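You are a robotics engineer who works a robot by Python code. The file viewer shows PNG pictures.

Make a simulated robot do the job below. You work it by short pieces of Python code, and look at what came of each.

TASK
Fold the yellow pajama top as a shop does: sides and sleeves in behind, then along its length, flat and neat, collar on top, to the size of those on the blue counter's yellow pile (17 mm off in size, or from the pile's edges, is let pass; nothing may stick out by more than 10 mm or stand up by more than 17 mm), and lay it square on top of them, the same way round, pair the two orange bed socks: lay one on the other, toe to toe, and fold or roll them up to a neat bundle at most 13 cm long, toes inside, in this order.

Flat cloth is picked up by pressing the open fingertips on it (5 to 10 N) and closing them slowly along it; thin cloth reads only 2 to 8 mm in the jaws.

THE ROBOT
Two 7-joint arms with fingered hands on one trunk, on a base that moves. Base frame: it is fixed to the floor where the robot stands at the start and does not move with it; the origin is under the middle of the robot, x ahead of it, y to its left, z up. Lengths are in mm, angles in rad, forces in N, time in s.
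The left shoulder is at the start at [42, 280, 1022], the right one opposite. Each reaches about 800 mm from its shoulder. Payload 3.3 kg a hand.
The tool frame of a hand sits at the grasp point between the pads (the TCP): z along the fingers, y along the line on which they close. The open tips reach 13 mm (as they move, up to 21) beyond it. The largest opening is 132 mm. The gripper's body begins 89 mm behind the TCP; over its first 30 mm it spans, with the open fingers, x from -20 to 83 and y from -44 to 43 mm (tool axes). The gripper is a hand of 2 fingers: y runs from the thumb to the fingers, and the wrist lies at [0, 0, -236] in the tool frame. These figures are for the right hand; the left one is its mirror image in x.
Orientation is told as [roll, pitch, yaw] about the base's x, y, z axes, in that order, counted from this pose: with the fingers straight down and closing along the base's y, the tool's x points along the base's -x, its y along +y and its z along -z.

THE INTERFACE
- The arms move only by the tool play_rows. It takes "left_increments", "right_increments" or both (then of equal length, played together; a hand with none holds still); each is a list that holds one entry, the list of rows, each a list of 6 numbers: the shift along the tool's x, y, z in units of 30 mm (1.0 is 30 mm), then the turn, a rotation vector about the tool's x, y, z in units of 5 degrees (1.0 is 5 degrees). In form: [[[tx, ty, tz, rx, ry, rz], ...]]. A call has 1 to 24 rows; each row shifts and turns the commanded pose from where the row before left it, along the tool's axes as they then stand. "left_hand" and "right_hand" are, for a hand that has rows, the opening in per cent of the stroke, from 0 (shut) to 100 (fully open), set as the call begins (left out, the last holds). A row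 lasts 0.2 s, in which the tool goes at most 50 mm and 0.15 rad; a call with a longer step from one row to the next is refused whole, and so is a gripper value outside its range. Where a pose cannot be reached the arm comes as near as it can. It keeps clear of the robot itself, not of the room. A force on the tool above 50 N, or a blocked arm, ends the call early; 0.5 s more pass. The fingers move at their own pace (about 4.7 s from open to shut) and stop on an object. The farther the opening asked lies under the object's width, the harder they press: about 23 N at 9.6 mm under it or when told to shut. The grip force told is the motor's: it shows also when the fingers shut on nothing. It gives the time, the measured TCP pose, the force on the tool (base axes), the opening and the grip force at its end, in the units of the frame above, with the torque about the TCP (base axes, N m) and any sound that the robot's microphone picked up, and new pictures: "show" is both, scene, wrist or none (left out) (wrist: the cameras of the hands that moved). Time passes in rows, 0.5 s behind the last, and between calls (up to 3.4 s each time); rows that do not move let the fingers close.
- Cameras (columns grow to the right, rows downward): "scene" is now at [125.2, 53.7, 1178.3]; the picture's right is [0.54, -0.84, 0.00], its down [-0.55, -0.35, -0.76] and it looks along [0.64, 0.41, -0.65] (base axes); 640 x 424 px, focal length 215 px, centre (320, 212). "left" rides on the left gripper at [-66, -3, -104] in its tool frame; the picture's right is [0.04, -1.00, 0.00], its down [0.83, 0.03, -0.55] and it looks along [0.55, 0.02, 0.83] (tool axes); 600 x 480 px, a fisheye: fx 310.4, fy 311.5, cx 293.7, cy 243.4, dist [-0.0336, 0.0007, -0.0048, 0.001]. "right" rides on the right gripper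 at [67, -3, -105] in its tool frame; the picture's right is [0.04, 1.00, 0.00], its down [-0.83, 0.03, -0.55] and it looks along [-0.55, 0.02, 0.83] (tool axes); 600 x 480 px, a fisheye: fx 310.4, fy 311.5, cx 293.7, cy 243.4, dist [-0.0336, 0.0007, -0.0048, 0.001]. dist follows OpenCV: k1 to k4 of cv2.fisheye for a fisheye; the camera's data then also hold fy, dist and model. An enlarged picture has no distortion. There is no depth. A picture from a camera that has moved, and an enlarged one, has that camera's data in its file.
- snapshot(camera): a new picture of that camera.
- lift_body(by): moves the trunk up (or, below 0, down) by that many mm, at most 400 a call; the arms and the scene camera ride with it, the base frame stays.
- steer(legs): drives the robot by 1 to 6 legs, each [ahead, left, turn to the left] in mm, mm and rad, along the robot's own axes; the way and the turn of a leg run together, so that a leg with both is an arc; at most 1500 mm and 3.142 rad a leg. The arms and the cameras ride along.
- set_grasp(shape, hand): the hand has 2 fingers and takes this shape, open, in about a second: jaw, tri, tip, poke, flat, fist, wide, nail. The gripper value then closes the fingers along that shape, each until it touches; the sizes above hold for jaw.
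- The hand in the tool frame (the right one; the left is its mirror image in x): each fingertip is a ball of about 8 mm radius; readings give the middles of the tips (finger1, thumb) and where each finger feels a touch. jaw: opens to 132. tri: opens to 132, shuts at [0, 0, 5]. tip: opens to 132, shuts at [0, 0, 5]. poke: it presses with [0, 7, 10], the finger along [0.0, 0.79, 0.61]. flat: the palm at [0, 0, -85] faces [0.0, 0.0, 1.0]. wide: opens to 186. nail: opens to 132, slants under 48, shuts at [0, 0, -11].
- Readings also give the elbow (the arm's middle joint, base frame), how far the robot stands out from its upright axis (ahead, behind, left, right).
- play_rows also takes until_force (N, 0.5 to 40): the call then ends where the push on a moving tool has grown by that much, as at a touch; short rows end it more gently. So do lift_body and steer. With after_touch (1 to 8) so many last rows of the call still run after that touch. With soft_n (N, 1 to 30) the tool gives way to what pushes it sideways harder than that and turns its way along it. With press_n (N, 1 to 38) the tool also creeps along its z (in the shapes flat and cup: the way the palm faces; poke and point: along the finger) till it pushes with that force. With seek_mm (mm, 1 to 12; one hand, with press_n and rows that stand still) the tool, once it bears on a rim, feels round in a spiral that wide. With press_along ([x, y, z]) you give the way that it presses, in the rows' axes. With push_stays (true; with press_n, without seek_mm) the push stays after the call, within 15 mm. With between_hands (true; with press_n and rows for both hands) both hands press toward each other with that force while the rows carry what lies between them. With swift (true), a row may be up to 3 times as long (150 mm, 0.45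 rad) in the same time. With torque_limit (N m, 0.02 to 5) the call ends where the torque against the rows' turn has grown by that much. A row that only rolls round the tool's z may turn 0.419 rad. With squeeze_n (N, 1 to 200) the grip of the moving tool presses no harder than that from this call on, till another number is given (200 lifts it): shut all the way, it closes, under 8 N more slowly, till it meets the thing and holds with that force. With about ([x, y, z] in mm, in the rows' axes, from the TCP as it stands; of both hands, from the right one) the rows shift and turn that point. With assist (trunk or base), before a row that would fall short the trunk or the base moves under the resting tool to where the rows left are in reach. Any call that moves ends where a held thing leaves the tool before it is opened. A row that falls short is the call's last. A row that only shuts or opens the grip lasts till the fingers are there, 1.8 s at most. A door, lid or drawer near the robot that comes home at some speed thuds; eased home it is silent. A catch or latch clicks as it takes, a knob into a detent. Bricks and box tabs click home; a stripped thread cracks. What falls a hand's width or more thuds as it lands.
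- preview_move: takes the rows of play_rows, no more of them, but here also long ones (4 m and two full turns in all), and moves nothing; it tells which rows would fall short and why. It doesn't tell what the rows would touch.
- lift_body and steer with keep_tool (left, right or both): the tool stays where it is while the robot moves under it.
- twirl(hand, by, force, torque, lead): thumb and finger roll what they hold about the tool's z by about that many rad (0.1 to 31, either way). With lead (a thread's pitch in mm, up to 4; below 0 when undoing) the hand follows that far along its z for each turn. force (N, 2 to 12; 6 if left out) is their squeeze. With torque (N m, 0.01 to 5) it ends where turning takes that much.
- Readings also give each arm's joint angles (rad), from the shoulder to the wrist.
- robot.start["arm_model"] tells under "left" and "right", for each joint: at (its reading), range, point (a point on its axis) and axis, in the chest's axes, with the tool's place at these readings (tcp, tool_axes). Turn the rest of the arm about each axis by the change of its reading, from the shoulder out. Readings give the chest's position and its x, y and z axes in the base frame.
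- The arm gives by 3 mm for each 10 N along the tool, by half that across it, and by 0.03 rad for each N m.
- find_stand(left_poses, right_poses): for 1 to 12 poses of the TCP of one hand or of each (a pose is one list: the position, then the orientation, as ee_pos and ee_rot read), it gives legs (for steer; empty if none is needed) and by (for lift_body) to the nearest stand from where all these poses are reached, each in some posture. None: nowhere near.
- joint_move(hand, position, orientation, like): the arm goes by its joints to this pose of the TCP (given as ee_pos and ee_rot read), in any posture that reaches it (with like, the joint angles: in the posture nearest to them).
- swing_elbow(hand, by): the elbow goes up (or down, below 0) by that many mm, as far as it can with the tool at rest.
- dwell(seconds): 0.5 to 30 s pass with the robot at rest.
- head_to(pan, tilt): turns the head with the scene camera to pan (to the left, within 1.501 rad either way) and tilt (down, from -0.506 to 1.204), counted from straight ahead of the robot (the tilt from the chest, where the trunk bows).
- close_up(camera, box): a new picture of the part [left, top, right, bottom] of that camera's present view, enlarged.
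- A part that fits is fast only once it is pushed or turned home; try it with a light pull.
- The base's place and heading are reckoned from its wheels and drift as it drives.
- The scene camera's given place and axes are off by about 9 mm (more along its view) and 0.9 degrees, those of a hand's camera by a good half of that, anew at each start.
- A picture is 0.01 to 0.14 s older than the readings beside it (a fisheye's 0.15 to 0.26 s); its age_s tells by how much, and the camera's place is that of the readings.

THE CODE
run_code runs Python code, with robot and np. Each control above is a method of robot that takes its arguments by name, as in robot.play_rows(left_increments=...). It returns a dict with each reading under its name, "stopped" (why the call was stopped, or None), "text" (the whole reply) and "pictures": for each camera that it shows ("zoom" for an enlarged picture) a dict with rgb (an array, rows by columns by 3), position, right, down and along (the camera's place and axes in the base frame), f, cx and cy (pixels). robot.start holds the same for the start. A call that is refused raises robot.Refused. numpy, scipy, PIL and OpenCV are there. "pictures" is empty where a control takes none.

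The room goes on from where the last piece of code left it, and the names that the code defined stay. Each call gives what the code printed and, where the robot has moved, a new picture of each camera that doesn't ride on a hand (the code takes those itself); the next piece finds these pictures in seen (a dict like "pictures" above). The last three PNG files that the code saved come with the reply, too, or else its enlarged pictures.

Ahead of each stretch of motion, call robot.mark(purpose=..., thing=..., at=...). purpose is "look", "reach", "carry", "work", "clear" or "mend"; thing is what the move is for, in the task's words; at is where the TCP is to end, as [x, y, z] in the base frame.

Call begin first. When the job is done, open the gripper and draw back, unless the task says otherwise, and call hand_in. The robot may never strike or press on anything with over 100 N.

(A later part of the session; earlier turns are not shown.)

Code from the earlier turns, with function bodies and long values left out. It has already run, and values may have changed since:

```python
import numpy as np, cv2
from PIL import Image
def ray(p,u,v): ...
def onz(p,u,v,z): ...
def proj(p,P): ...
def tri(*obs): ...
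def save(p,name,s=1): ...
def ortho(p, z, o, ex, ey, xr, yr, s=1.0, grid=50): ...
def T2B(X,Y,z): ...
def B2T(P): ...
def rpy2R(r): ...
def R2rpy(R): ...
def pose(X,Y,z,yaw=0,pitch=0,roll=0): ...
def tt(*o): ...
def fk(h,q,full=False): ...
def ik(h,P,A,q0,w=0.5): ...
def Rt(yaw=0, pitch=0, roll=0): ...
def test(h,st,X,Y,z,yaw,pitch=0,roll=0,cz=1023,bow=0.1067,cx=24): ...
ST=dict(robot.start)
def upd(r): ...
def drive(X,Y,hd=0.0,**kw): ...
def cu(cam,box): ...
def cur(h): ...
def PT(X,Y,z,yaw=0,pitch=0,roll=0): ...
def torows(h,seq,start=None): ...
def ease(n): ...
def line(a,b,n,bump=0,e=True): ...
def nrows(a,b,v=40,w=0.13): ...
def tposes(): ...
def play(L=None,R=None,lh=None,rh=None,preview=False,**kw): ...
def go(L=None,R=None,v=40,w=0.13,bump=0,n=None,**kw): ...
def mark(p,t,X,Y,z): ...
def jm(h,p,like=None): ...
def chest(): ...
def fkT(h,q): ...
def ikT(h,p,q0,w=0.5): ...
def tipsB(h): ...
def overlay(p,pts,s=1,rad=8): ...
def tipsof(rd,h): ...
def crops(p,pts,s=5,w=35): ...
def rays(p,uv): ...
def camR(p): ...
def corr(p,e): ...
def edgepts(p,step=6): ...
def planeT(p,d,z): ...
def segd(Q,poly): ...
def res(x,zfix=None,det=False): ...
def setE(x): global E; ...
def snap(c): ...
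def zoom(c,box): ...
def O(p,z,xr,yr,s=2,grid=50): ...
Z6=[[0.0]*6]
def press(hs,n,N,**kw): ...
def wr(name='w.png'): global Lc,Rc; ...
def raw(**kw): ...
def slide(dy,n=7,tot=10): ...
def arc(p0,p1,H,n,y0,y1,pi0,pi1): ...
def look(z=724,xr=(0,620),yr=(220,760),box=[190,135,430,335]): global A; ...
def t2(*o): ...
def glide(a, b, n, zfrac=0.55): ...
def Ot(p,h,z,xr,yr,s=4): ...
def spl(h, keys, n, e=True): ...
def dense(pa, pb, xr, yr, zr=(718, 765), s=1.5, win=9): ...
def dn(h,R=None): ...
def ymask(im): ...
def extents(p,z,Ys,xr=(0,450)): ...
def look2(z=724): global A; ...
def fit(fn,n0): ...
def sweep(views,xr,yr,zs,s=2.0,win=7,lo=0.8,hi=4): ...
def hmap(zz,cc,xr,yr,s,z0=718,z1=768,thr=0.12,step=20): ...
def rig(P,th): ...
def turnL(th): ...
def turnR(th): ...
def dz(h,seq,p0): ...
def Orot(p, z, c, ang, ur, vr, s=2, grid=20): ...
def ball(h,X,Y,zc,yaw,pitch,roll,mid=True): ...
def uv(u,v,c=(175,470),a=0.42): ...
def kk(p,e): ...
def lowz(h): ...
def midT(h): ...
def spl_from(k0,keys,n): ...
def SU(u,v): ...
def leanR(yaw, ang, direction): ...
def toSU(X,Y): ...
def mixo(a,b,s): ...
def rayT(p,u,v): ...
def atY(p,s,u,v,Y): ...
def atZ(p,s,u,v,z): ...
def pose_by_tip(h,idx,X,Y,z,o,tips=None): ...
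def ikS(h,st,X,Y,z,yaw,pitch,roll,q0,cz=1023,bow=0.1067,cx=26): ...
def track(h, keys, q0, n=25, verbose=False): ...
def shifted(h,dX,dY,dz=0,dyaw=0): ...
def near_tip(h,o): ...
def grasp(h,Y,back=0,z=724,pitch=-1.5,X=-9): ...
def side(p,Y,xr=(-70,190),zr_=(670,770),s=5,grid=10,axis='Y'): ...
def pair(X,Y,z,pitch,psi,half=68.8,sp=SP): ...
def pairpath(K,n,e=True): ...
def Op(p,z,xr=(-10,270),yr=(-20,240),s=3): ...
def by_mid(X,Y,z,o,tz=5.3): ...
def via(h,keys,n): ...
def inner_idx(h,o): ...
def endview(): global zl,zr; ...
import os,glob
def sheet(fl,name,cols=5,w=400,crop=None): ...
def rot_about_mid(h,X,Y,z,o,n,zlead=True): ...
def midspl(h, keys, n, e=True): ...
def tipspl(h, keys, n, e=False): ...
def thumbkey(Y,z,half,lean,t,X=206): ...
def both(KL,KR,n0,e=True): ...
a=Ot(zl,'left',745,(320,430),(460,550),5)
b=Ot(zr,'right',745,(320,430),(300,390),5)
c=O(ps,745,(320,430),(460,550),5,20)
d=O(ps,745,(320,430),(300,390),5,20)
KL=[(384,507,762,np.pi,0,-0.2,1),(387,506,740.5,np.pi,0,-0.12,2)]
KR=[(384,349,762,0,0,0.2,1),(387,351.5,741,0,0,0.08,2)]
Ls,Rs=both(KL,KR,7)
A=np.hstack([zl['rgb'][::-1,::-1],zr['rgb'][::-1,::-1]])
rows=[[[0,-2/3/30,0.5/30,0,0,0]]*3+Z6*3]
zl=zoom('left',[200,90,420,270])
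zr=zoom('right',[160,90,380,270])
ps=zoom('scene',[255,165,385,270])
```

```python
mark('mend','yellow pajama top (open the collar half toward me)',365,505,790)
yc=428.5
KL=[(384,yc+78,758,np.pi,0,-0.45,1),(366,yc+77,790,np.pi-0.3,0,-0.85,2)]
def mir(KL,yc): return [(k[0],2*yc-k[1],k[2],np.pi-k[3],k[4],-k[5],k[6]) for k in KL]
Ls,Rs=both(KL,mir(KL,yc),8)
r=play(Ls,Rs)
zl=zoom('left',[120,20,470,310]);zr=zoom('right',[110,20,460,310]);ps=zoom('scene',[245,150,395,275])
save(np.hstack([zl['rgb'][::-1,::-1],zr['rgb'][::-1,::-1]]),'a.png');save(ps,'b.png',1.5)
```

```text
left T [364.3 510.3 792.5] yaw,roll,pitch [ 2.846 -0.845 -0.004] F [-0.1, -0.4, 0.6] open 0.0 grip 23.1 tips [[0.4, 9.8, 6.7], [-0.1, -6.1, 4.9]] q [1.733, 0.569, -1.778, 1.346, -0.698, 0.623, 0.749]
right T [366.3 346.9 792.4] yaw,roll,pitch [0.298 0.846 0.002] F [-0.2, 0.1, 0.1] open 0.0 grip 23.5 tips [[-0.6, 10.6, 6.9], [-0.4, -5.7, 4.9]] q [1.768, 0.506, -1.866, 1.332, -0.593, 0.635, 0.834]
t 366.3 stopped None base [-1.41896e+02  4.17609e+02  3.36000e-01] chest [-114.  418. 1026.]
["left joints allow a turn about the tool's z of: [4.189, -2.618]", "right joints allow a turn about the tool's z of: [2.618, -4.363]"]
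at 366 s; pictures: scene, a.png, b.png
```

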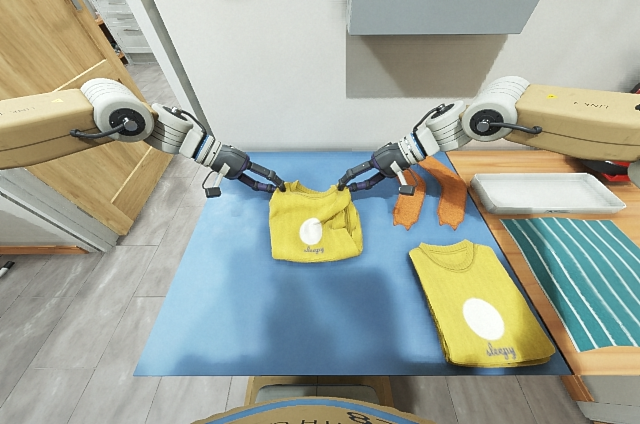

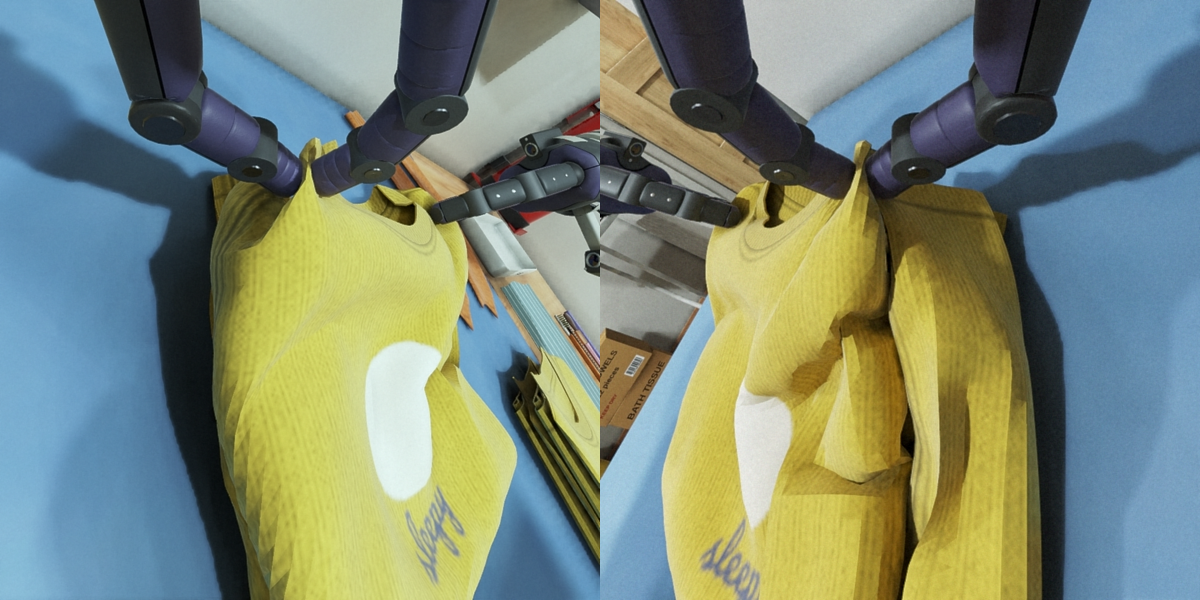

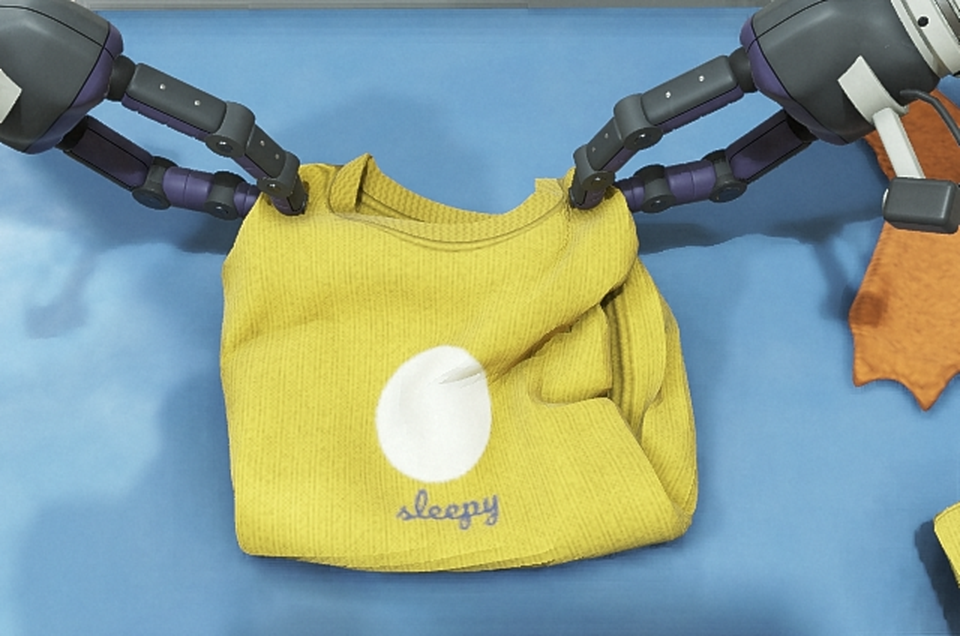

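```python
zl=zoom('left',[250,130,420,270]);zr=zoom('right',[180,130,350,270]);ps=zoom('scene',[325,165,375,235])
save(np.hstack([zl['rgb'][::-1,::-1],zr['rgb'][::-1,::-1]]),'a.png');save(ps,'b.png',1.2)
```

```text
at 366 s; pictures: a.png, b.png
```

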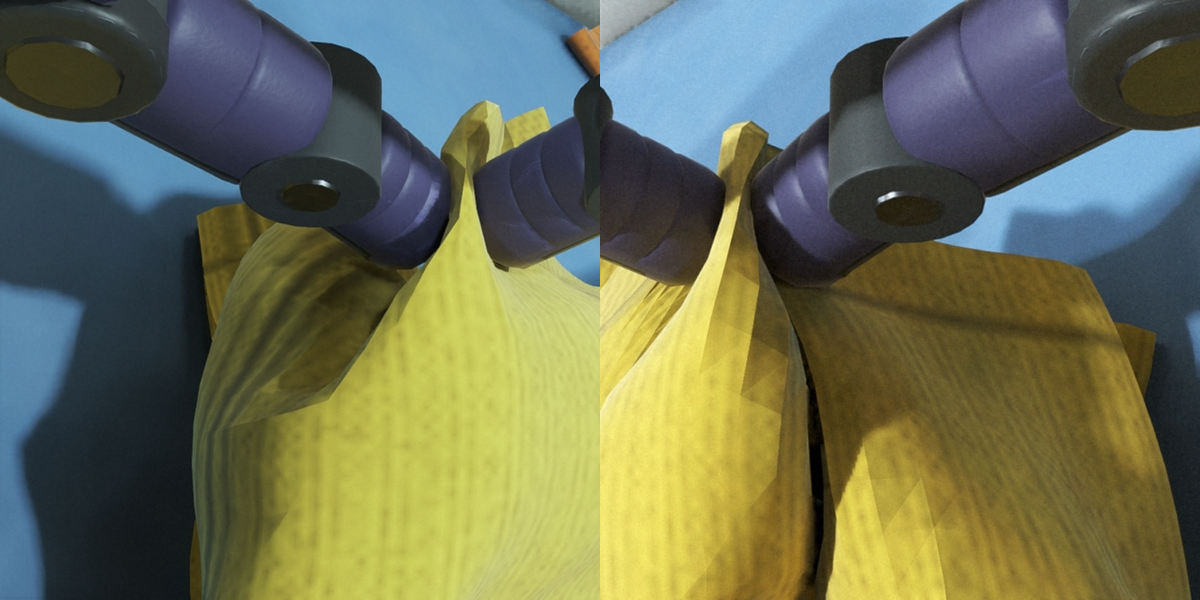

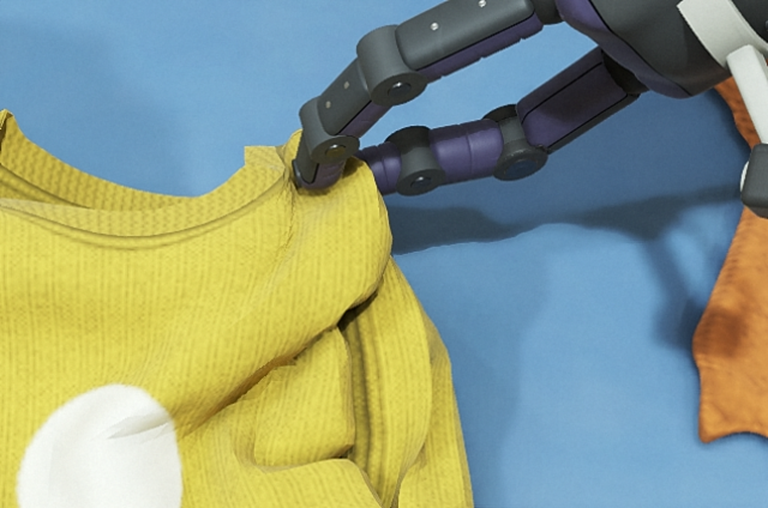

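```python
mark('mend','yellow pajama top (free the hem flap from the right pinch)',386,347,756)
KL=[(385,505,762,np.pi,0,-0.75,1)];KR=[(386,353,752,0,0,0.55,1)]
Ls,Rs=both(KL,KR,5)
r=play(Ls,Rs)
r=raw(right_increments=[Z6*3],right_hand=11)
print([B2T(t).round(1) for h in('left','right') for t in tipsB(h)])
zr=zoom('right',[180,120,370,280]);ps=zoom('scene',[325,170,375,235])
save(zr['rgb'][::-1,::-1].copy(),'a.png');save(ps,'b.png',1.2)
```

```text
left T [384.8 508.6 766.5] yaw,roll,pitch [ 3.134e+00 -7.540e-01  3.000e-03] F [-0.3, 0.0, 0.4] open 0.0 grip 22.8 tips [[0.4, 9.8, 6.7], [-0.1, -6.1, 4.9]] q [1.714, 0.433, -1.791, 1.14, -0.806, 0.641, 0.941]
right T [385.9 351.  757.1] yaw,roll,pitch [-0.     0.55  -0.007] F [-0.1, -0.4, 0.2] open 0.0 grip 22.8 tips [[-0.6, 10.6, 6.9], [-0.4, -5.7, 4.9]] q [1.822, 0.243, -1.946, 1.096, -0.826, 0.593, 1.077]
t 367.9 stopped None base [-1.41929e+02  4.17515e+02  3.36000e-01] chest [-114.  418. 1026.]
["left joints allow a turn about the tool's z of: [4.538, -2.618]", "right joints allow a turn about the tool's z of: [2.443, -4.538]"]
left T [385.  508.7 766.6] yaw,roll,pitch [ 3.134e+00 -7.540e-01  2.000e-03] F [-0.4, -0.1, 0.5] open 0.0 grip 23.2 tips [[0.4, 9.8, 6.7], [-0.1, -6.1, 4.9]] q [1.714, 0.433, -1.791, 1.14, -0.805, 0.641, 0.941]
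right T [385.8 351.1 757.1] yaw,roll,pitch [-0.     0.552 -0.007] F [-0.3, -0.4, 0.1] open 16.2 grip 0.1 tips [[-0.5, 16.2, 5.2], [-0.7, -15.7, 4.2]] q [1.822, 0.243, -1.946, 1.098, -0.826, 0.593, 1.077]
t 369.3 stopped None base [-1.41896e+02  4.17609e+02  3.36000e-01] chest [-114.  418. 1026.]
[]
[array([385.3, 497. , 768.4]), array([384.9, 509.8, 758.9]), array([386.3, 367.6, 761.2]), array([386.6, 339.9, 745.3])]
at 369 s; pictures: scene, a.png, b.png
```

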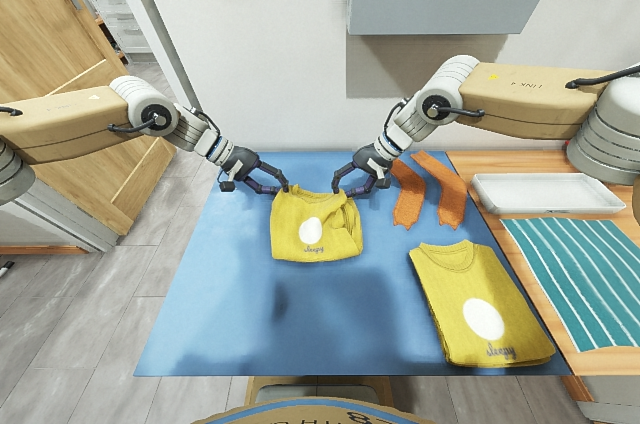

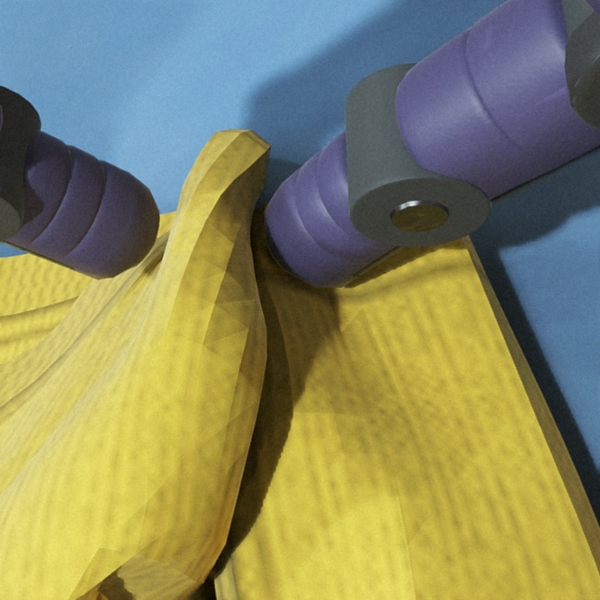

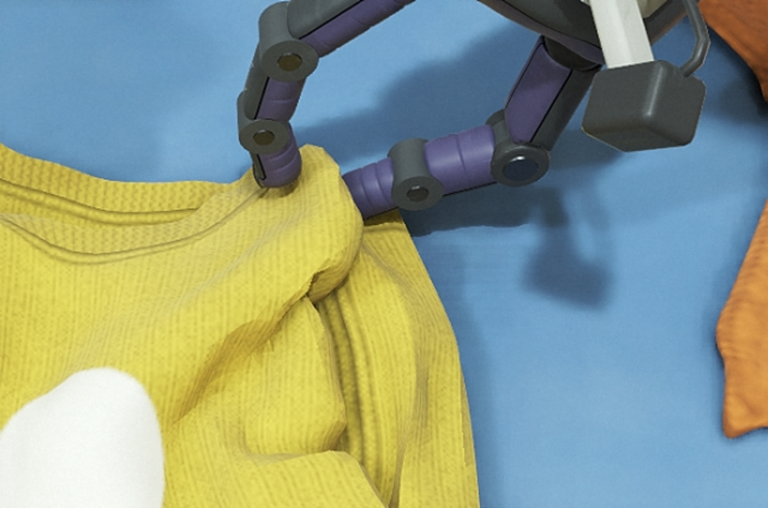

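```python
KR=[(389,351,755.5,0,0,0.25,1),(393,351,753.5,0,0,0.12,2)]
Rs=midspl('right',KR,4)
r=play(None,Rs)
r=raw(right_increments=[Z6*4],right_hand=0)
zr=zoom('right',[180,120,370,280]);A=zr['rgb'][::-1,::-1].copy()
mark('mend','yellow pajama top (open the collar half toward me)',365,505,790)
KL=[(383,505.5,770,np.pi-0.05,0,-0.78,1),(366,505.5,790,np.pi-0.3,0,-0.85,2)];KR=[(389,351,768,0.05,0,0.5,1),(371,351.5,790,0.3,0,0.85,2)]
Ls,Rs=both(KL,KR,8)
r=play(Ls,Rs)
zr=zoom('right',[160,110,380,290]);ps=zoom('scene',[245,150,395,275])
save(np.hstack([A,zr['rgb'][::-1,::-1]]),'a.png');save(ps,'b.png',1.2)
```

```text
Traceback (most recent call last):
  File "code188", line 4, in <module>
    r=play(None,Rs)
  File "code11", line 30, in play
    r=upd(robot.play_rows(**a,**kw));tposes()
          ~~~~~~~~~~~~~~~^^^^^^^^^^
Refused: row 2 steps farther than a row can; nothing moved
at 369 s; pictures: scene
```

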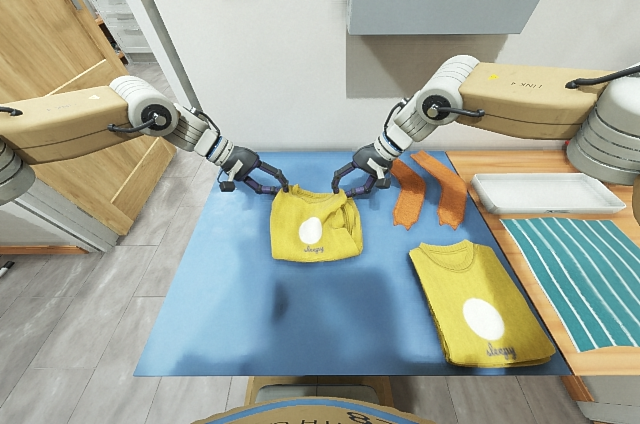

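```python
KR=[(389,351,755.5,0,-0.06,0.28,1),(393,351,753.5,0,-0.12,0.15,2)]
_,Rs=fit(lambda n:(None,midspl('right',KR,n)),4)
r=play(None,Rs)
r=raw(right_increments=[Z6*4],right_hand=0)
zr=zoom('right',[180,120,370,280]);A=zr['rgb'][::-1,::-1].copy()
mark('mend','yellow pajama top (open the collar half toward me)',365,505,790)
KL=[(383,505.5,770,np.pi-0.05,0,-0.78,1),(366,505.5,790,np.pi-0.3,0,-0.85,2)];KR=[(389,351,768,0.05,-0.05,0.5,1),(371,351.5,790,0.3,0,0.85,2)]
Ls,Rs=both(KL,KR,8)
r=play(Ls,Rs)
zr=zoom('right',[160,110,380,290]);ps=zoom('scene',[245,150,395,275])
save(np.hstack([A,zr['rgb'][::-1,::-1]]),'a.png');save(ps,'b.png',1.2)
```

```text
left T [385.7 508.9 766. ] yaw,roll,pitch [ 3.134e+00 -7.540e-01  2.000e-03] F [-0.3, -0.3, 0.4] open 0.0 grip 22.9 tips [[0.4, 9.8, 6.7], [-0.1, -6.1, 4.9]] q [1.712, 0.429, -1.792, 1.133, -0.805, 0.644, 0.939]
right T [392.9 349.7 758. ] yaw,roll,pitch [-0.004  0.147 -0.12 ] F [0.2, -0.6, 0.0] open 15.9 grip 0.0 tips [[-0.5, 16.2, 5.2], [-0.7, -15.7, 4.2]] q [1.955, -0.065, -2.103, 0.991, -1.038, 0.487, 1.162]
t 371.2 stopped None base [-1.41896e+02  4.17609e+02  3.36000e-01] chest [-114.  419. 1026.]
["right joints allow a turn about the tool's z of: [2.269, -4.538]"]
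left T [385.7 508.9 766. ] yaw,roll,pitch [ 3.134e+00 -7.540e-01  2.000e-03] F [-0.3, -0.3, 0.3] open 0.0 grip 22.8 tips [[0.4, 9.8, 6.7], [-0.1, -6.1, 4.9]] q [1.712, 0.429, -1.792, 1.133, -0.805, 0.644, 0.939]
right T [393.  349.9 758.1] yaw,roll,pitch [-0.002  0.148 -0.119] F [0.1, -0.7, -0.2] open 0.0 grip 23.3 tips [[-0.1, 9.0, 6.7], [0.6, -6.6, 6.0]] q [1.955, -0.066, -2.103, 0.99, -1.038, 0.487, 1.162]
t 373.4 stopped None base [-1.41896e+02  4.17609e+02  3.36000e-01] chest [-114.  419. 1026.]
[]
left T [365.2 508.9 793.6] yaw,roll,pitch [ 2.846 -0.852  0.006] F [-0.3, 0.1, 0.5] open 0.0 grip 22.5 tips [[0.4, 9.8, 6.7], [-0.1, -6.1, 4.9]] q [1.728, 0.562, -1.761, 1.328, -0.717, 0.634, 0.744]
right T [370.4 348.2 794. ] yaw,roll,pitch [0.305 0.853 0.007] F [-0.3, 0.0, 0.2] open 0.0 grip 22.7 tips [[-0.1, 9.0, 6.7], [0.6, -6.6, 6.0]] q [1.777, 0.492, -1.881, 1.304, -0.576, 0.661, 0.838]
t 376.1 stopped None base [-1.41896e+02  4.17609e+02  3.36000e-01] chest [-114.  418. 1025.]
["left joints allow a turn about the tool's z of: [4.189, -2.618]", "right joints allow a turn about the tool's z of: [2.793, -4.363]"]
at 376 s; pictures: scene, a.png, b.png
```

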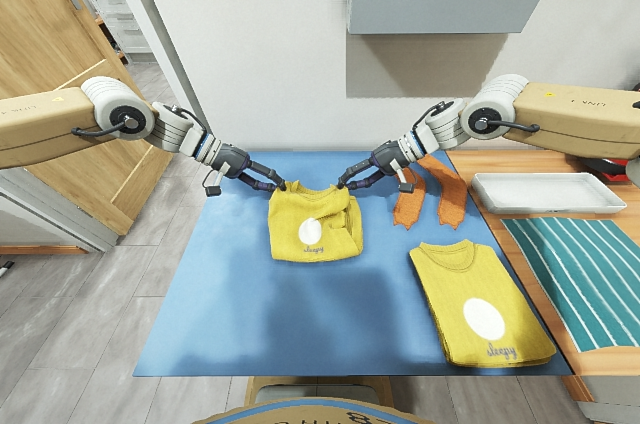

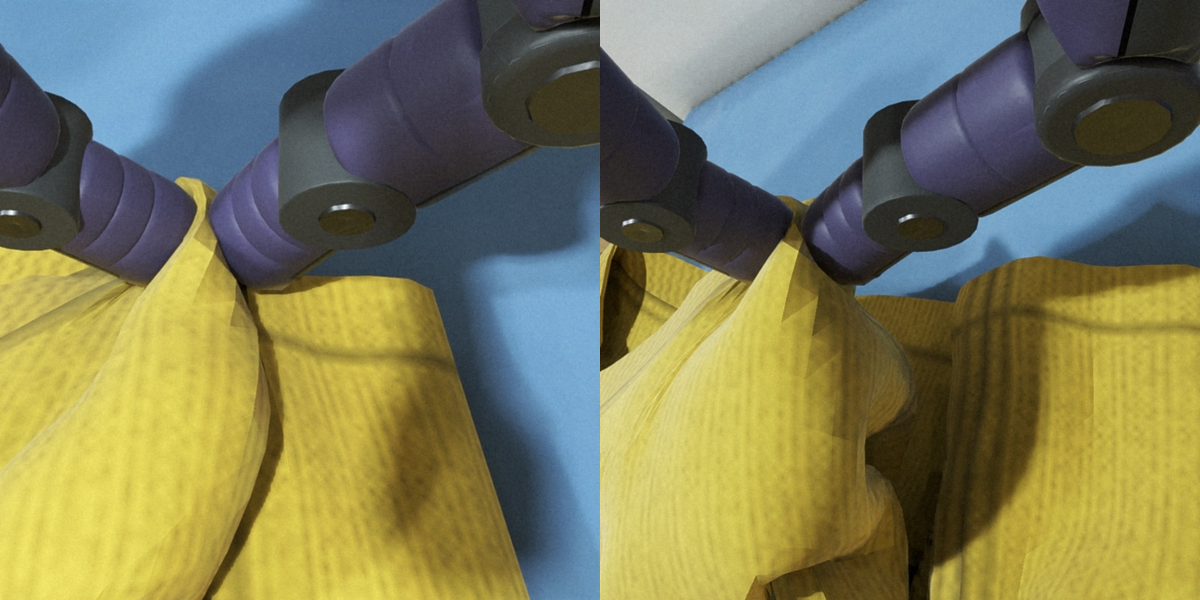

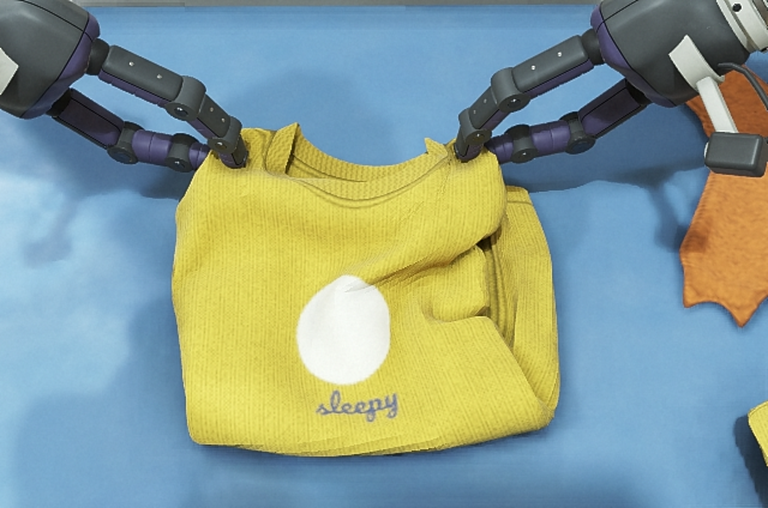

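```python
mark('mend','yellow pajama top (open the collar half toward me)',255,508,905)
KL=[(320,506,850,np.pi-0.9,0,-1.0,1),(255,506,902,np.pi/2+0.1,0,-1.1,2)];KR=[(325,350,855,0.9,0,1.0,1),(258,349,915,np.pi/2-0.1,0,1.1,2)]
Ls,Rs=both(KL,KR,10)
r=play(Ls,Rs)
zl=zoom('left',[100,0,490,330]);zr=zoom('right',[100,0,490,330]);ps=zoom('scene',[225,110,415,290])
save(np.hstack([zl['rgb'][::-1,::-1],zr['rgb'][::-1,::-1]]),'a.png');save(ps,'b.png',1.4)
```

```text
left T [255.  510.7 904.7] yaw,roll,pitch [ 1.66  -1.105  0.008] F [-0.1, -0.4, 0.3] open 0.0 grip 23.3 tips [[0.4, 9.8, 6.7], [-0.1, -6.1, 4.9]] q [1.868, 0.977, -1.752, 1.988, -0.431, 0.546, -0.094]
right T [257.8 344.1 917.2] yaw,roll,pitch [1.473 1.099 0.003] F [-0.6, 0.0, 0.0] open 0.0 grip 22.9 tips [[-0.1, 9.0, 6.7], [0.6, -6.6, 6.0]] q [1.998, 0.902, -1.897, 1.983, -0.314, 0.527, 0.002]
t 379.3 stopped None base [-1.41896e+02  4.17609e+02  3.36000e-01] chest [-115.  418. 1026.]
["left joints allow a turn about the tool's z of: [2.967, -3.142]", "right joints allow a turn about the tool's z of: [3.142, -3.142]"]
at 379 s; pictures: scene, a.png, b.png
```

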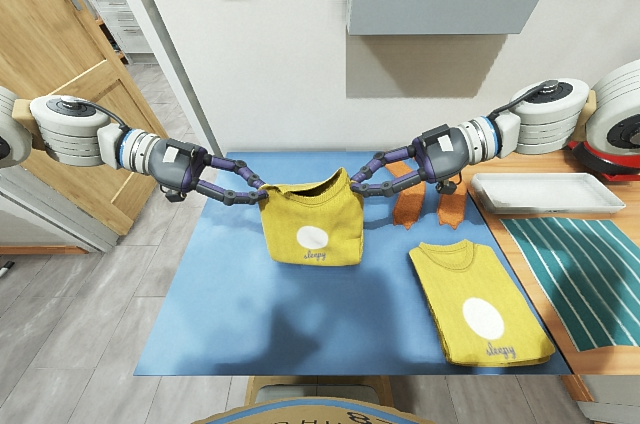

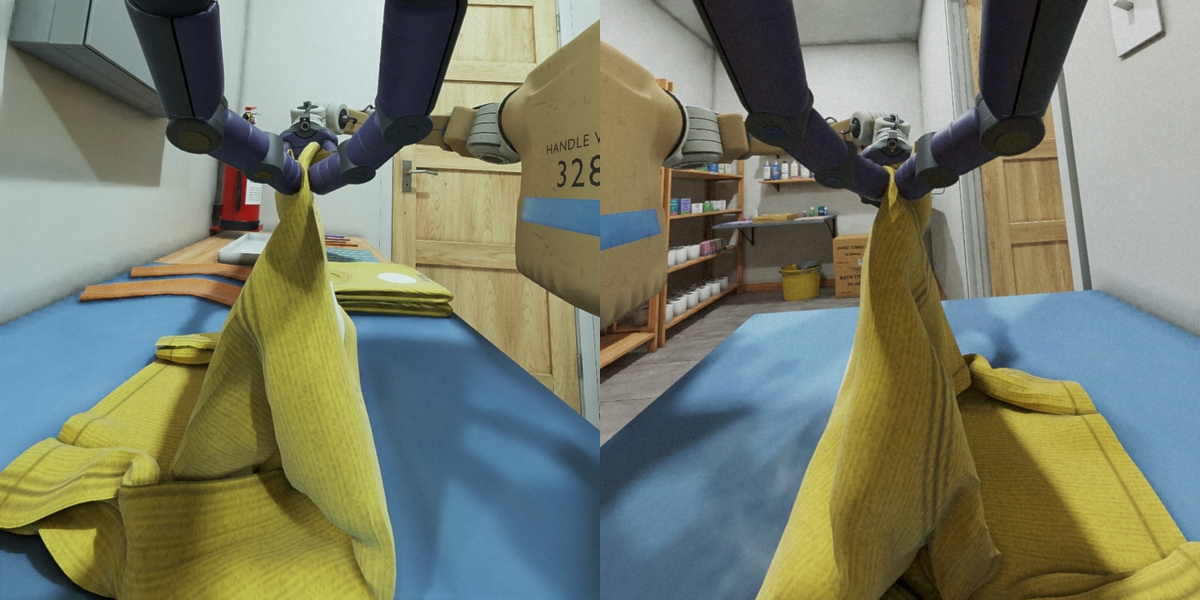

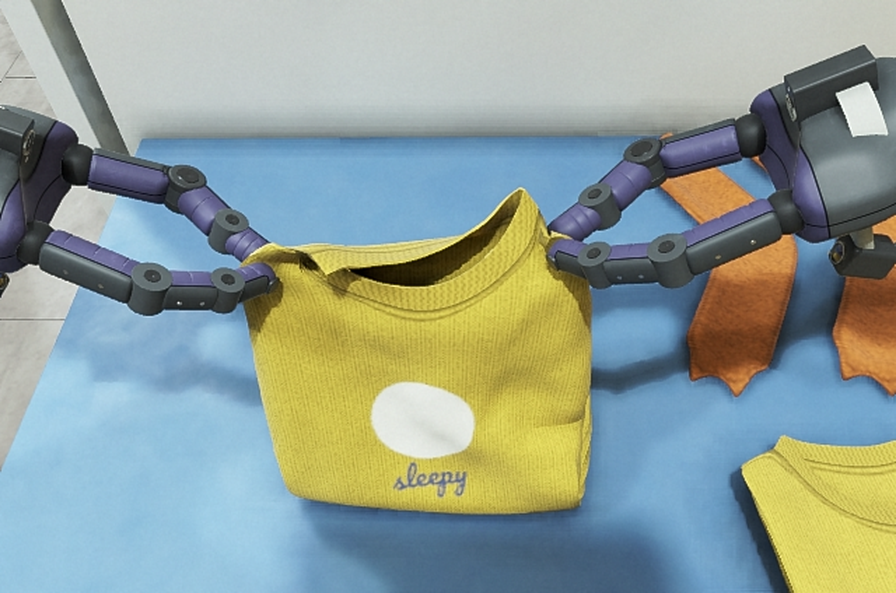

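```python
mark('mend','yellow pajama top (lay the collar half down, face down)',35,508,752)
r=drive(-290,418);tposes()
KL=[(72,506,835,np.pi/2-0.6,0,-1.0,1),(45,506,775,0.3,0,-0.8,2),(36,506,752,0.05,0,-0.7,2.6)];KR=[(68,350,840,np.pi/2+0.6,0,1.0,1),(37,350,775,np.pi-0.3,0,0.8,2),(27,350,752,np.pi-0.05,0,0.7,2.6)]
Ls,Rs=both(KL,KR,12)
r=play(Ls,Rs,preview=True)
if 'every row is in reach' in r['text']:
    r=play(Ls,Rs)
zl=zoom('left',[100,0,490,330]);zr=zoom('right',[100,0,490,330]);ps=zoom('scene',[225,125,415,315])
save(np.hstack([zl['rgb'][::-1,::-1],zr['rgb'][::-1,::-1]]),'a.png');save(ps,'b.png',1.4)
save(O(ps,732,(-20,450),(280,580),2,20),'c.png')
```

```text
left T [107.5 512.4 904.5] yaw,roll,pitch [ 1.677 -1.1   -0.011] F [-0.3, -0.5, 0.7] open 0.0 grip 22.9 tips [[0.4, 9.8, 6.7], [-0.1, -6.1, 4.9]] q [1.871, 0.977, -1.751, 1.993, -0.435, 0.538, -0.091]
right T [110.3 346.1 917.3] yaw,roll,pitch [1.475 1.099 0.005] F [-0.5, -0.2, 0.1] open 0.0 grip 22.0 tips [[-0.1, 9.0, 6.7], [0.6, -6.6, 6.0]] q [1.998, 0.902, -1.897, 1.983, -0.314, 0.525, 0.003]
t 381.1 stopped None base [-2.91191e+02  4.18526e+02  3.32000e-01] chest [-262.  419. 1026.]
every row is in reach
left fingertips at the last pose, as now bent (base frame): [[279.0, 523.0, 744.0], [284.0, 513.0, 756.0]]
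right fingertips at the last pose, as now bent (base frame): [[327.0, 361.0, 745.0], [324.0, 373.0, 756.0]]
left T [ 36.3 509.5 756.1] yaw,roll,pitch [ 0.052 -0.697  0.004] F [0.1, -0.4, 0.7] open 0.0 grip 22.5 tips [[0.4, 9.8, 6.7], [-0.1, -6.1, 4.9]] q [1.876, 0.789, -2.002, 2.239, -0.571, 0.056, -1.684]
right T [ 27.7 346.5 756.1] yaw,roll,pitch [3.089e+00 6.990e-01 1.000e-03] F [-0.2, -0.3, 0.1] open 0.0 grip 22.7 tips [[-0.1, 9.0, 6.7], [0.6, -6.6, 6.0]] q [1.984, 0.686, -2.166, 2.269, -0.419, -0.002, -1.613]
t 385.1 stopped None base [-2.90969e+02  4.18554e+02  3.32000e-01] chest [-262.  419. 1024.]
["left joints allow a turn about the tool's z of: [1.222, -4.712]", "right joints allow a turn about the tool's z of: [4.538, -1.396]"]
at 385 s; pictures: scene, a.png, b.png, c.png
```

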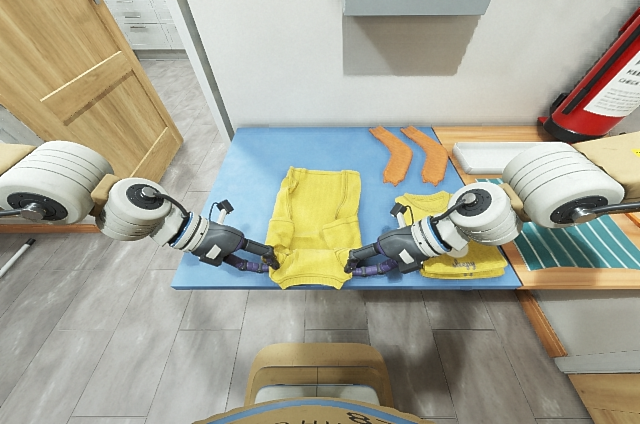

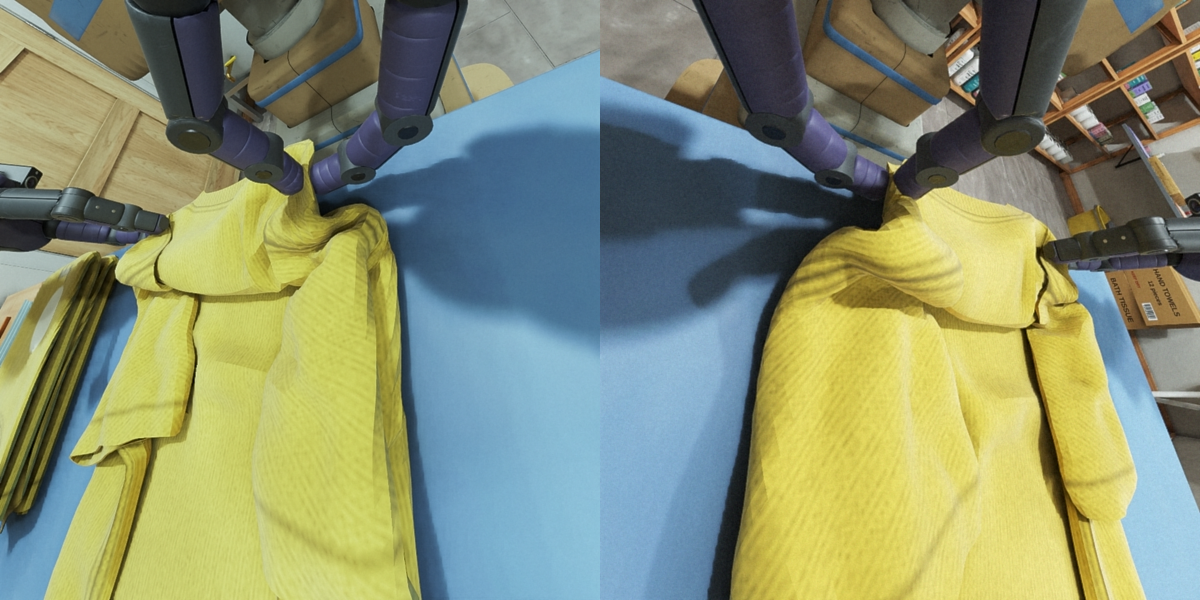

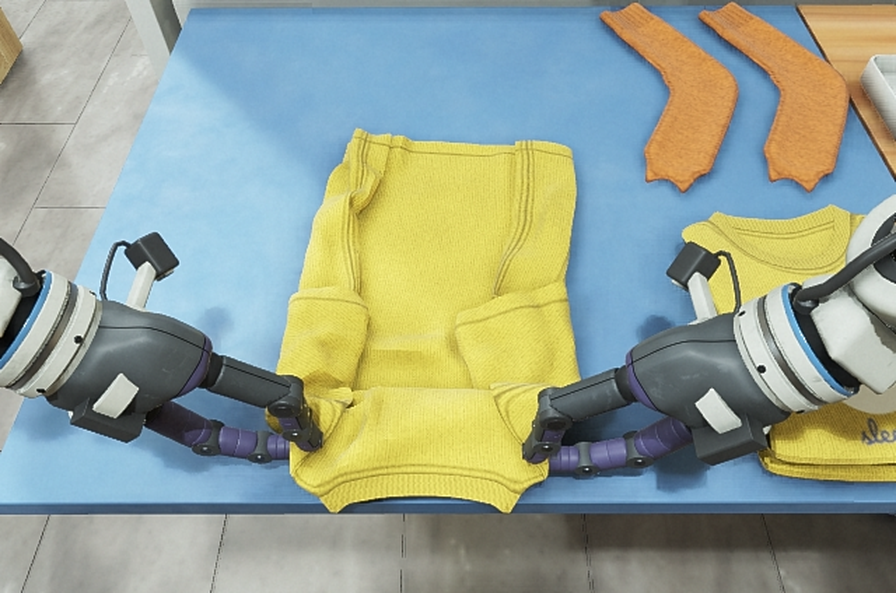

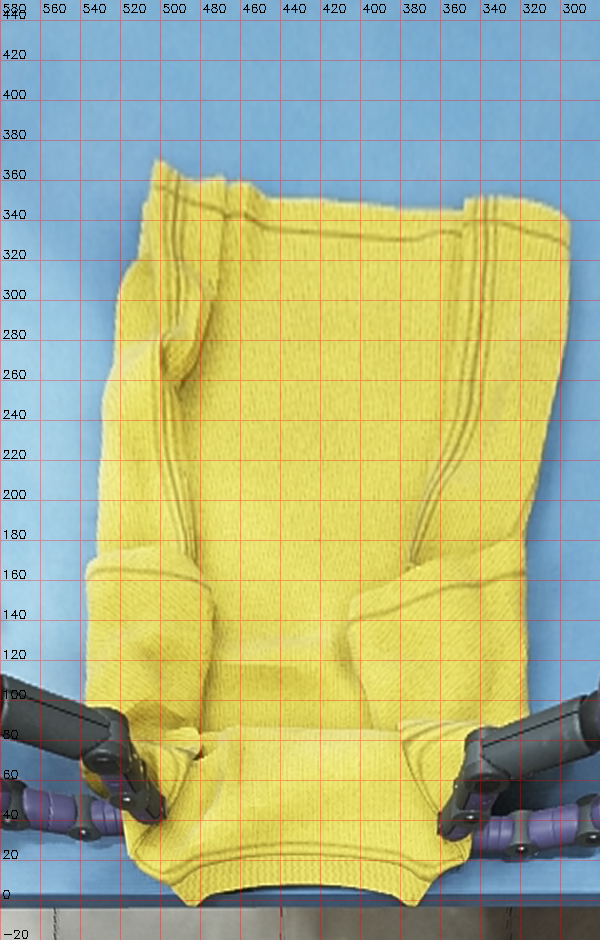

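```python
import json
print(open('pics/386_scene.json').read())
print(sorted([os.path.basename(f)[:-4] for f in glob.glob('pics/*.png')])[:110])
```

```text
{"position": [228.3, 435.0, 1161.8], "right": [0.3312, -0.9436, -0.0002], "down": [-0.742, -0.2603, -0.6177], "along": [0.5828, 0.2047, -0.7864], "f": 214.6, "cx": 320.0, "cy": 212.0, "age_s": 0.044}
['000_left', '000_right', '000_scene', '001_scene', '002_zoom', '003_left', '004_right', '005_zoom', '006_zoom', '007_zoom', '012_scene', '013_zoom', '014_zoom', '015_zoom', '016_scene', '017_scene', '018_scene', '019_zoom', '020_zoom', '021_right', '022_left', '025_scene', '026_scene', '028_scene', '031_scene', '034_scene', '039_scene', '041_left', '042_scene', '048_scene', '051_scene', '054_left', '055_right', '056_scene', '057_zoom', '058_scene', '059_zoom', '060_zoom', '063_left', '064_right', '065_scene', '067_left', '068_right', '069_scene', '070_zoom', '071_zoom', '072_zoom', '076_scene', '078_zoom', '079_left', '080_right', '081_scene', '082_zoom', '083_zoom', '084_zoom', '085_zoom', '088_zoom', '089_left', '090_right', '091_zoom', '092_scene', '094_zoom', '095_zoom', '096_scene', '098_zoom', '099_left', '100_right', '101_zoom', '102_scene', '103_zoom', '104_zoom', '105_zoom', '107_zoom', '108_zoom', '109_scene', '113_zoom', '114_left', '115_right', '116_scene', '117_zoom', '118_zoom', '119_zoom', '121_zoom', '122_left', '123_right', '124_scene', '127_zoom', '128_left', '129_right', '130_scene', '131_zoom', '132_zoom', '133_zoom', '134_zoom', '135_zoom', '136_zoom', '139_left', '140_right', '141_zoom', '142_zoom', '143_scene', '146_left', '147_right', '148_zoom', '149_zoom', '150_scene', '152_zoom', '153_left', '154_right', '155_zoom']
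at 385 s; pictures: none, as the robot has not moved
```

```python
def old(n,cam='scene'):
    d=json.load(open('pics/%s.json'%n));d['rgb']=np.array(Image.open('pics/%s.png'%n).convert('RGB'));return corr(d,E[cam])
save(O(old('018_scene'),723,(50,620),(180,720),2,20),'a.png')
save(np.hstack([O(old('362_scene'),732,(-20,470),(300,600),2,20),O(old('386_scene'),732,(-20,470),(300,600),2,20)]),'b.png')
save(O(old('255_scene'),728,(0,520),(180,720),2,20),'c.png')
```

```text
at 385 s; pictures: a.png, b.png, c.png
```

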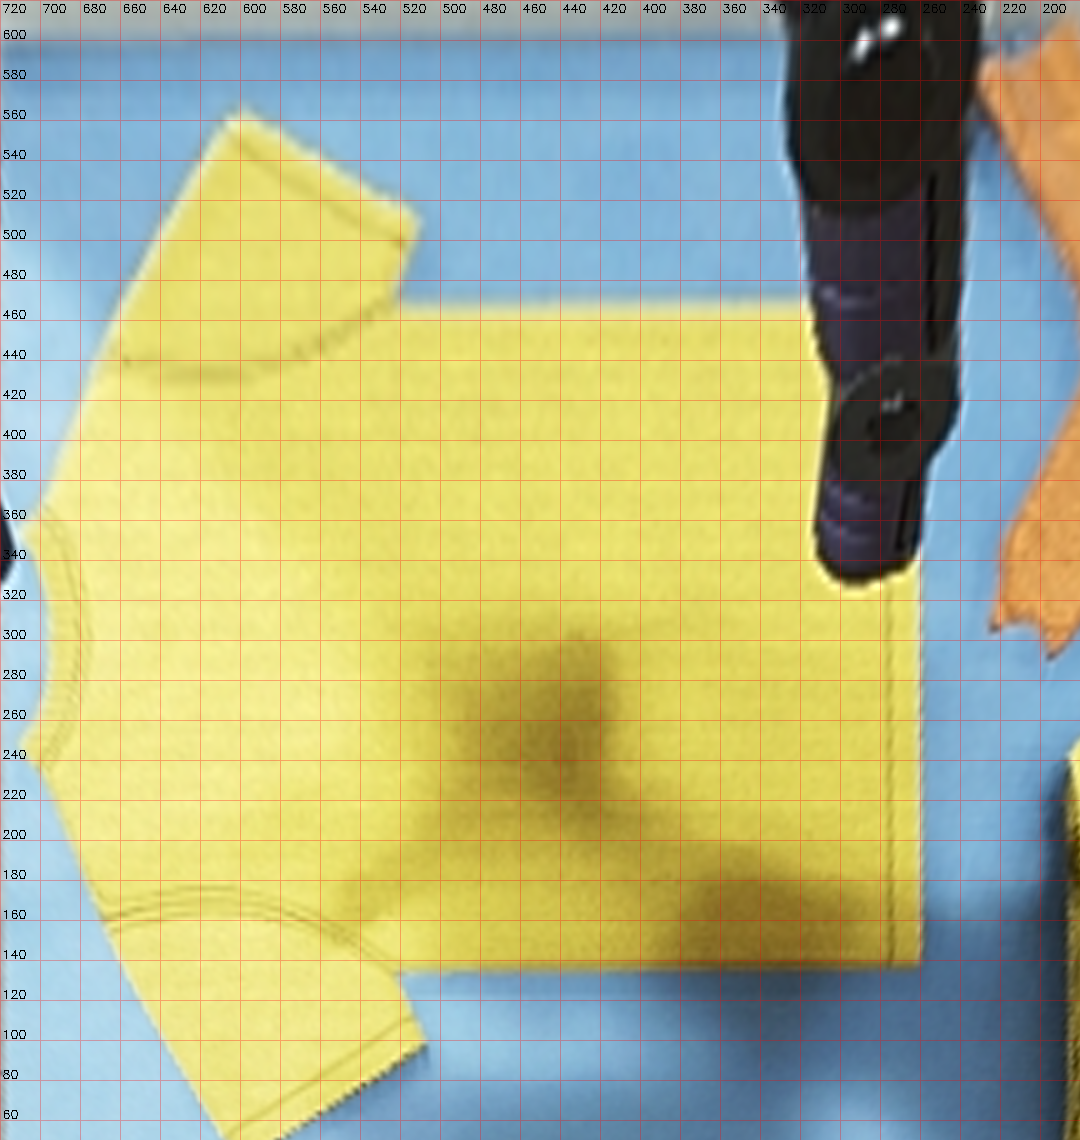

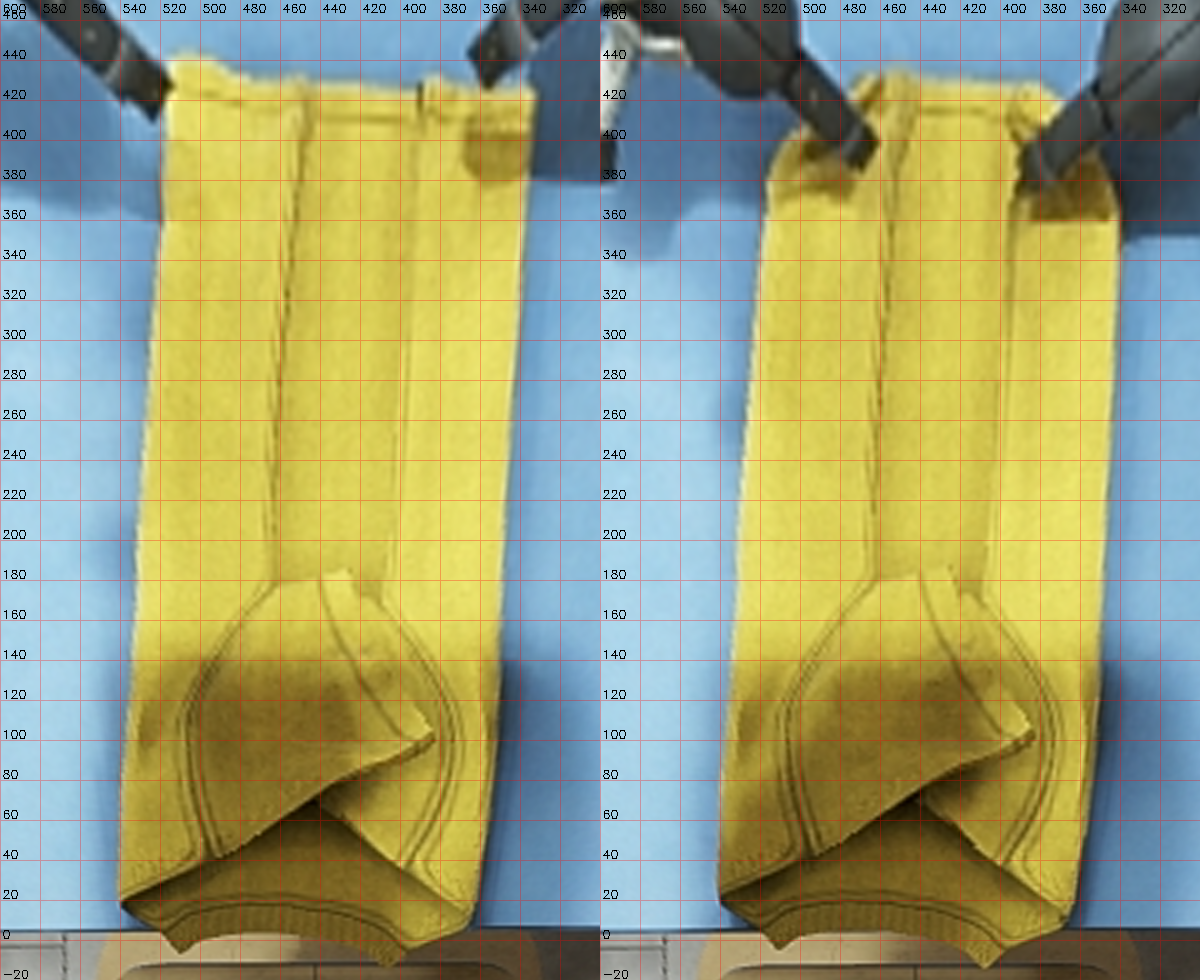

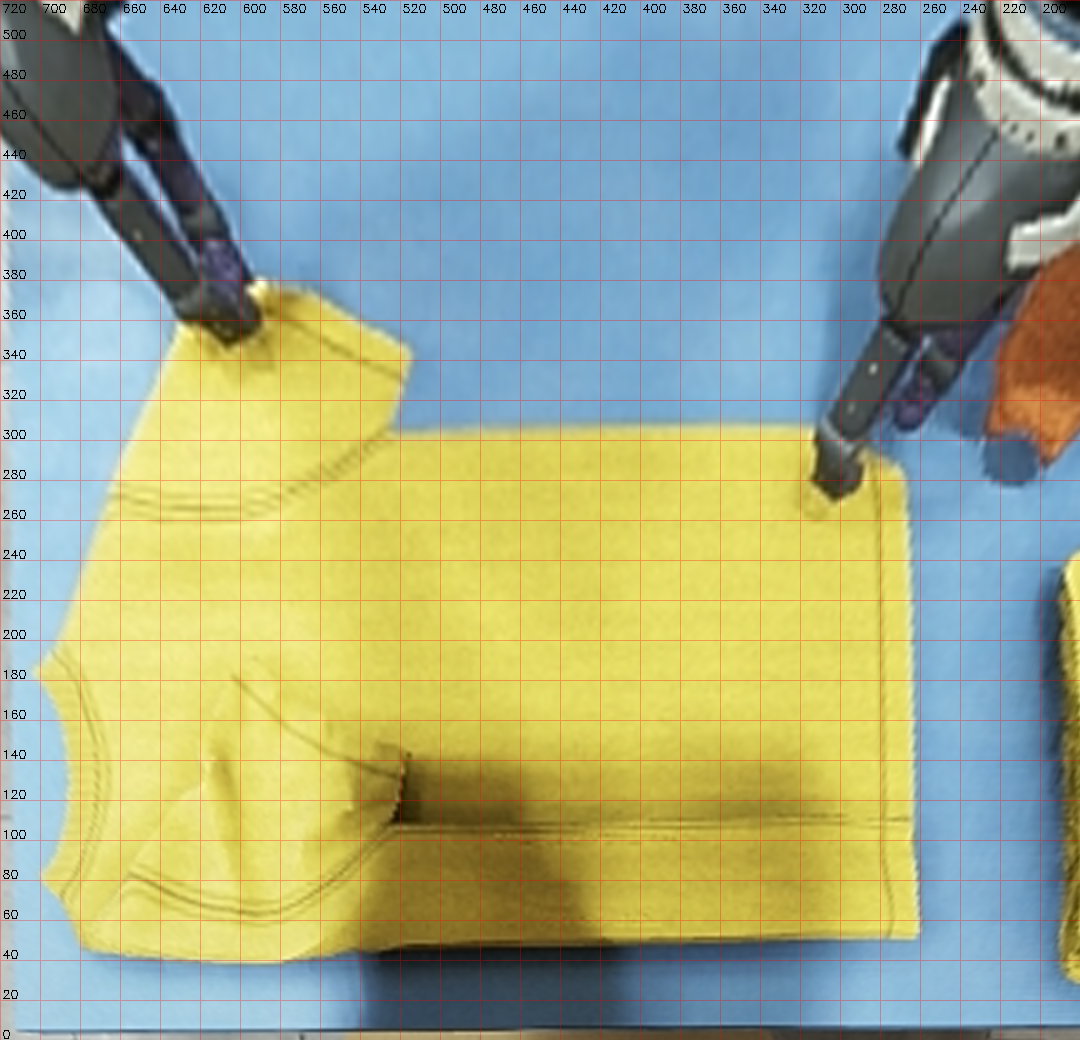

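```python
mark('mend','yellow pajama top (let go of the shoulders)',30,520,790)
KL=[(36,510,746,0.0,0,-0.62,2),(36,517,742,0,0,-0.45,5),(34,524,752,0,0,-0.4,7),(20,515,790,0,0,-0.3,10)]
KR=[(27,346,746,np.pi,0,0.62,2),(27,339,742,np.pi,0,0.45,5),(27,332,753,np.pi,0,0.4,7),(40,340,795,np.pi,-0.1,0.3,10)]
Ls,Rs=both(KL,KR,10,False)
r=play(Ls,Rs,lh=22,rh=22)
ps=zoom('scene',[225,125,415,315]);save(ps,'b.png',1.4)
save(O(ps,732,(-20,450),(280,580),2,20),'c.png')
for h,k in(('left',(-200,470,30,430,735,0,0,0)),('right',(-200,470,325,415,735,np.pi,-0.55,0)),('right',(-200,470,420,415,735,np.pi,-0.6,0))):
    print(h,ikS(h,k[:2],*k[2:],np.array(ST[h+'_joint angles'])))
```

```text
left T [ 19.6 516.6 794.9] yaw,roll,pitch [ 0.    -0.305 -0.005] F [0.4, 0.2, 0.4] open 30.0 grip 0.1 tips [[0.1, 23.1, 5.0], [-0.7, -22.9, 4.4]] q [2.182, 0.449, -1.915, 2.276, -0.89, 0.187, -1.274]
right T [ 38.5 338.5 799.9] yaw,roll,pitch [-3.137  0.305 -0.102] F [-0.1, -0.4, -0.3] open 29.1 grip 0.0 tips [[-0.4, 21.9, 4.5], [0.3, -22.4, 4.3]] q [2.318, 0.333, -2.061, 2.264, -0.733, 0.115, -1.234]
t 387.6 stopped None base [-2.90969e+02  4.18554e+02  3.32000e-01] chest [-262.  419. 1027.]
["left joints allow a turn about the tool's z of: [1.745, -4.189]", "right joints allow a turn about the tool's z of: [4.189, -1.745]"]
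left (array([ 2.03533777, -0.38143   , -1.76644626,  1.81355347, -1.16605999,
        0.24451813, -0.92920132]), np.float64(0.0019918467543239317))
right (array([ 2.10326292, -0.2140058 , -2.33708513,  1.51914964, -0.82811594,
       -0.08349633, -1.39447325]), np.float64(0.0006718533938776321))
right (array([ 1.95826033, -0.31394255, -2.538424  ,  1.00588552, -0.67587552,
        0.14019592, -1.60046087]), np.float64(0.0018598257954779826))
at 388 s; pictures: scene, b.png, c.png
```

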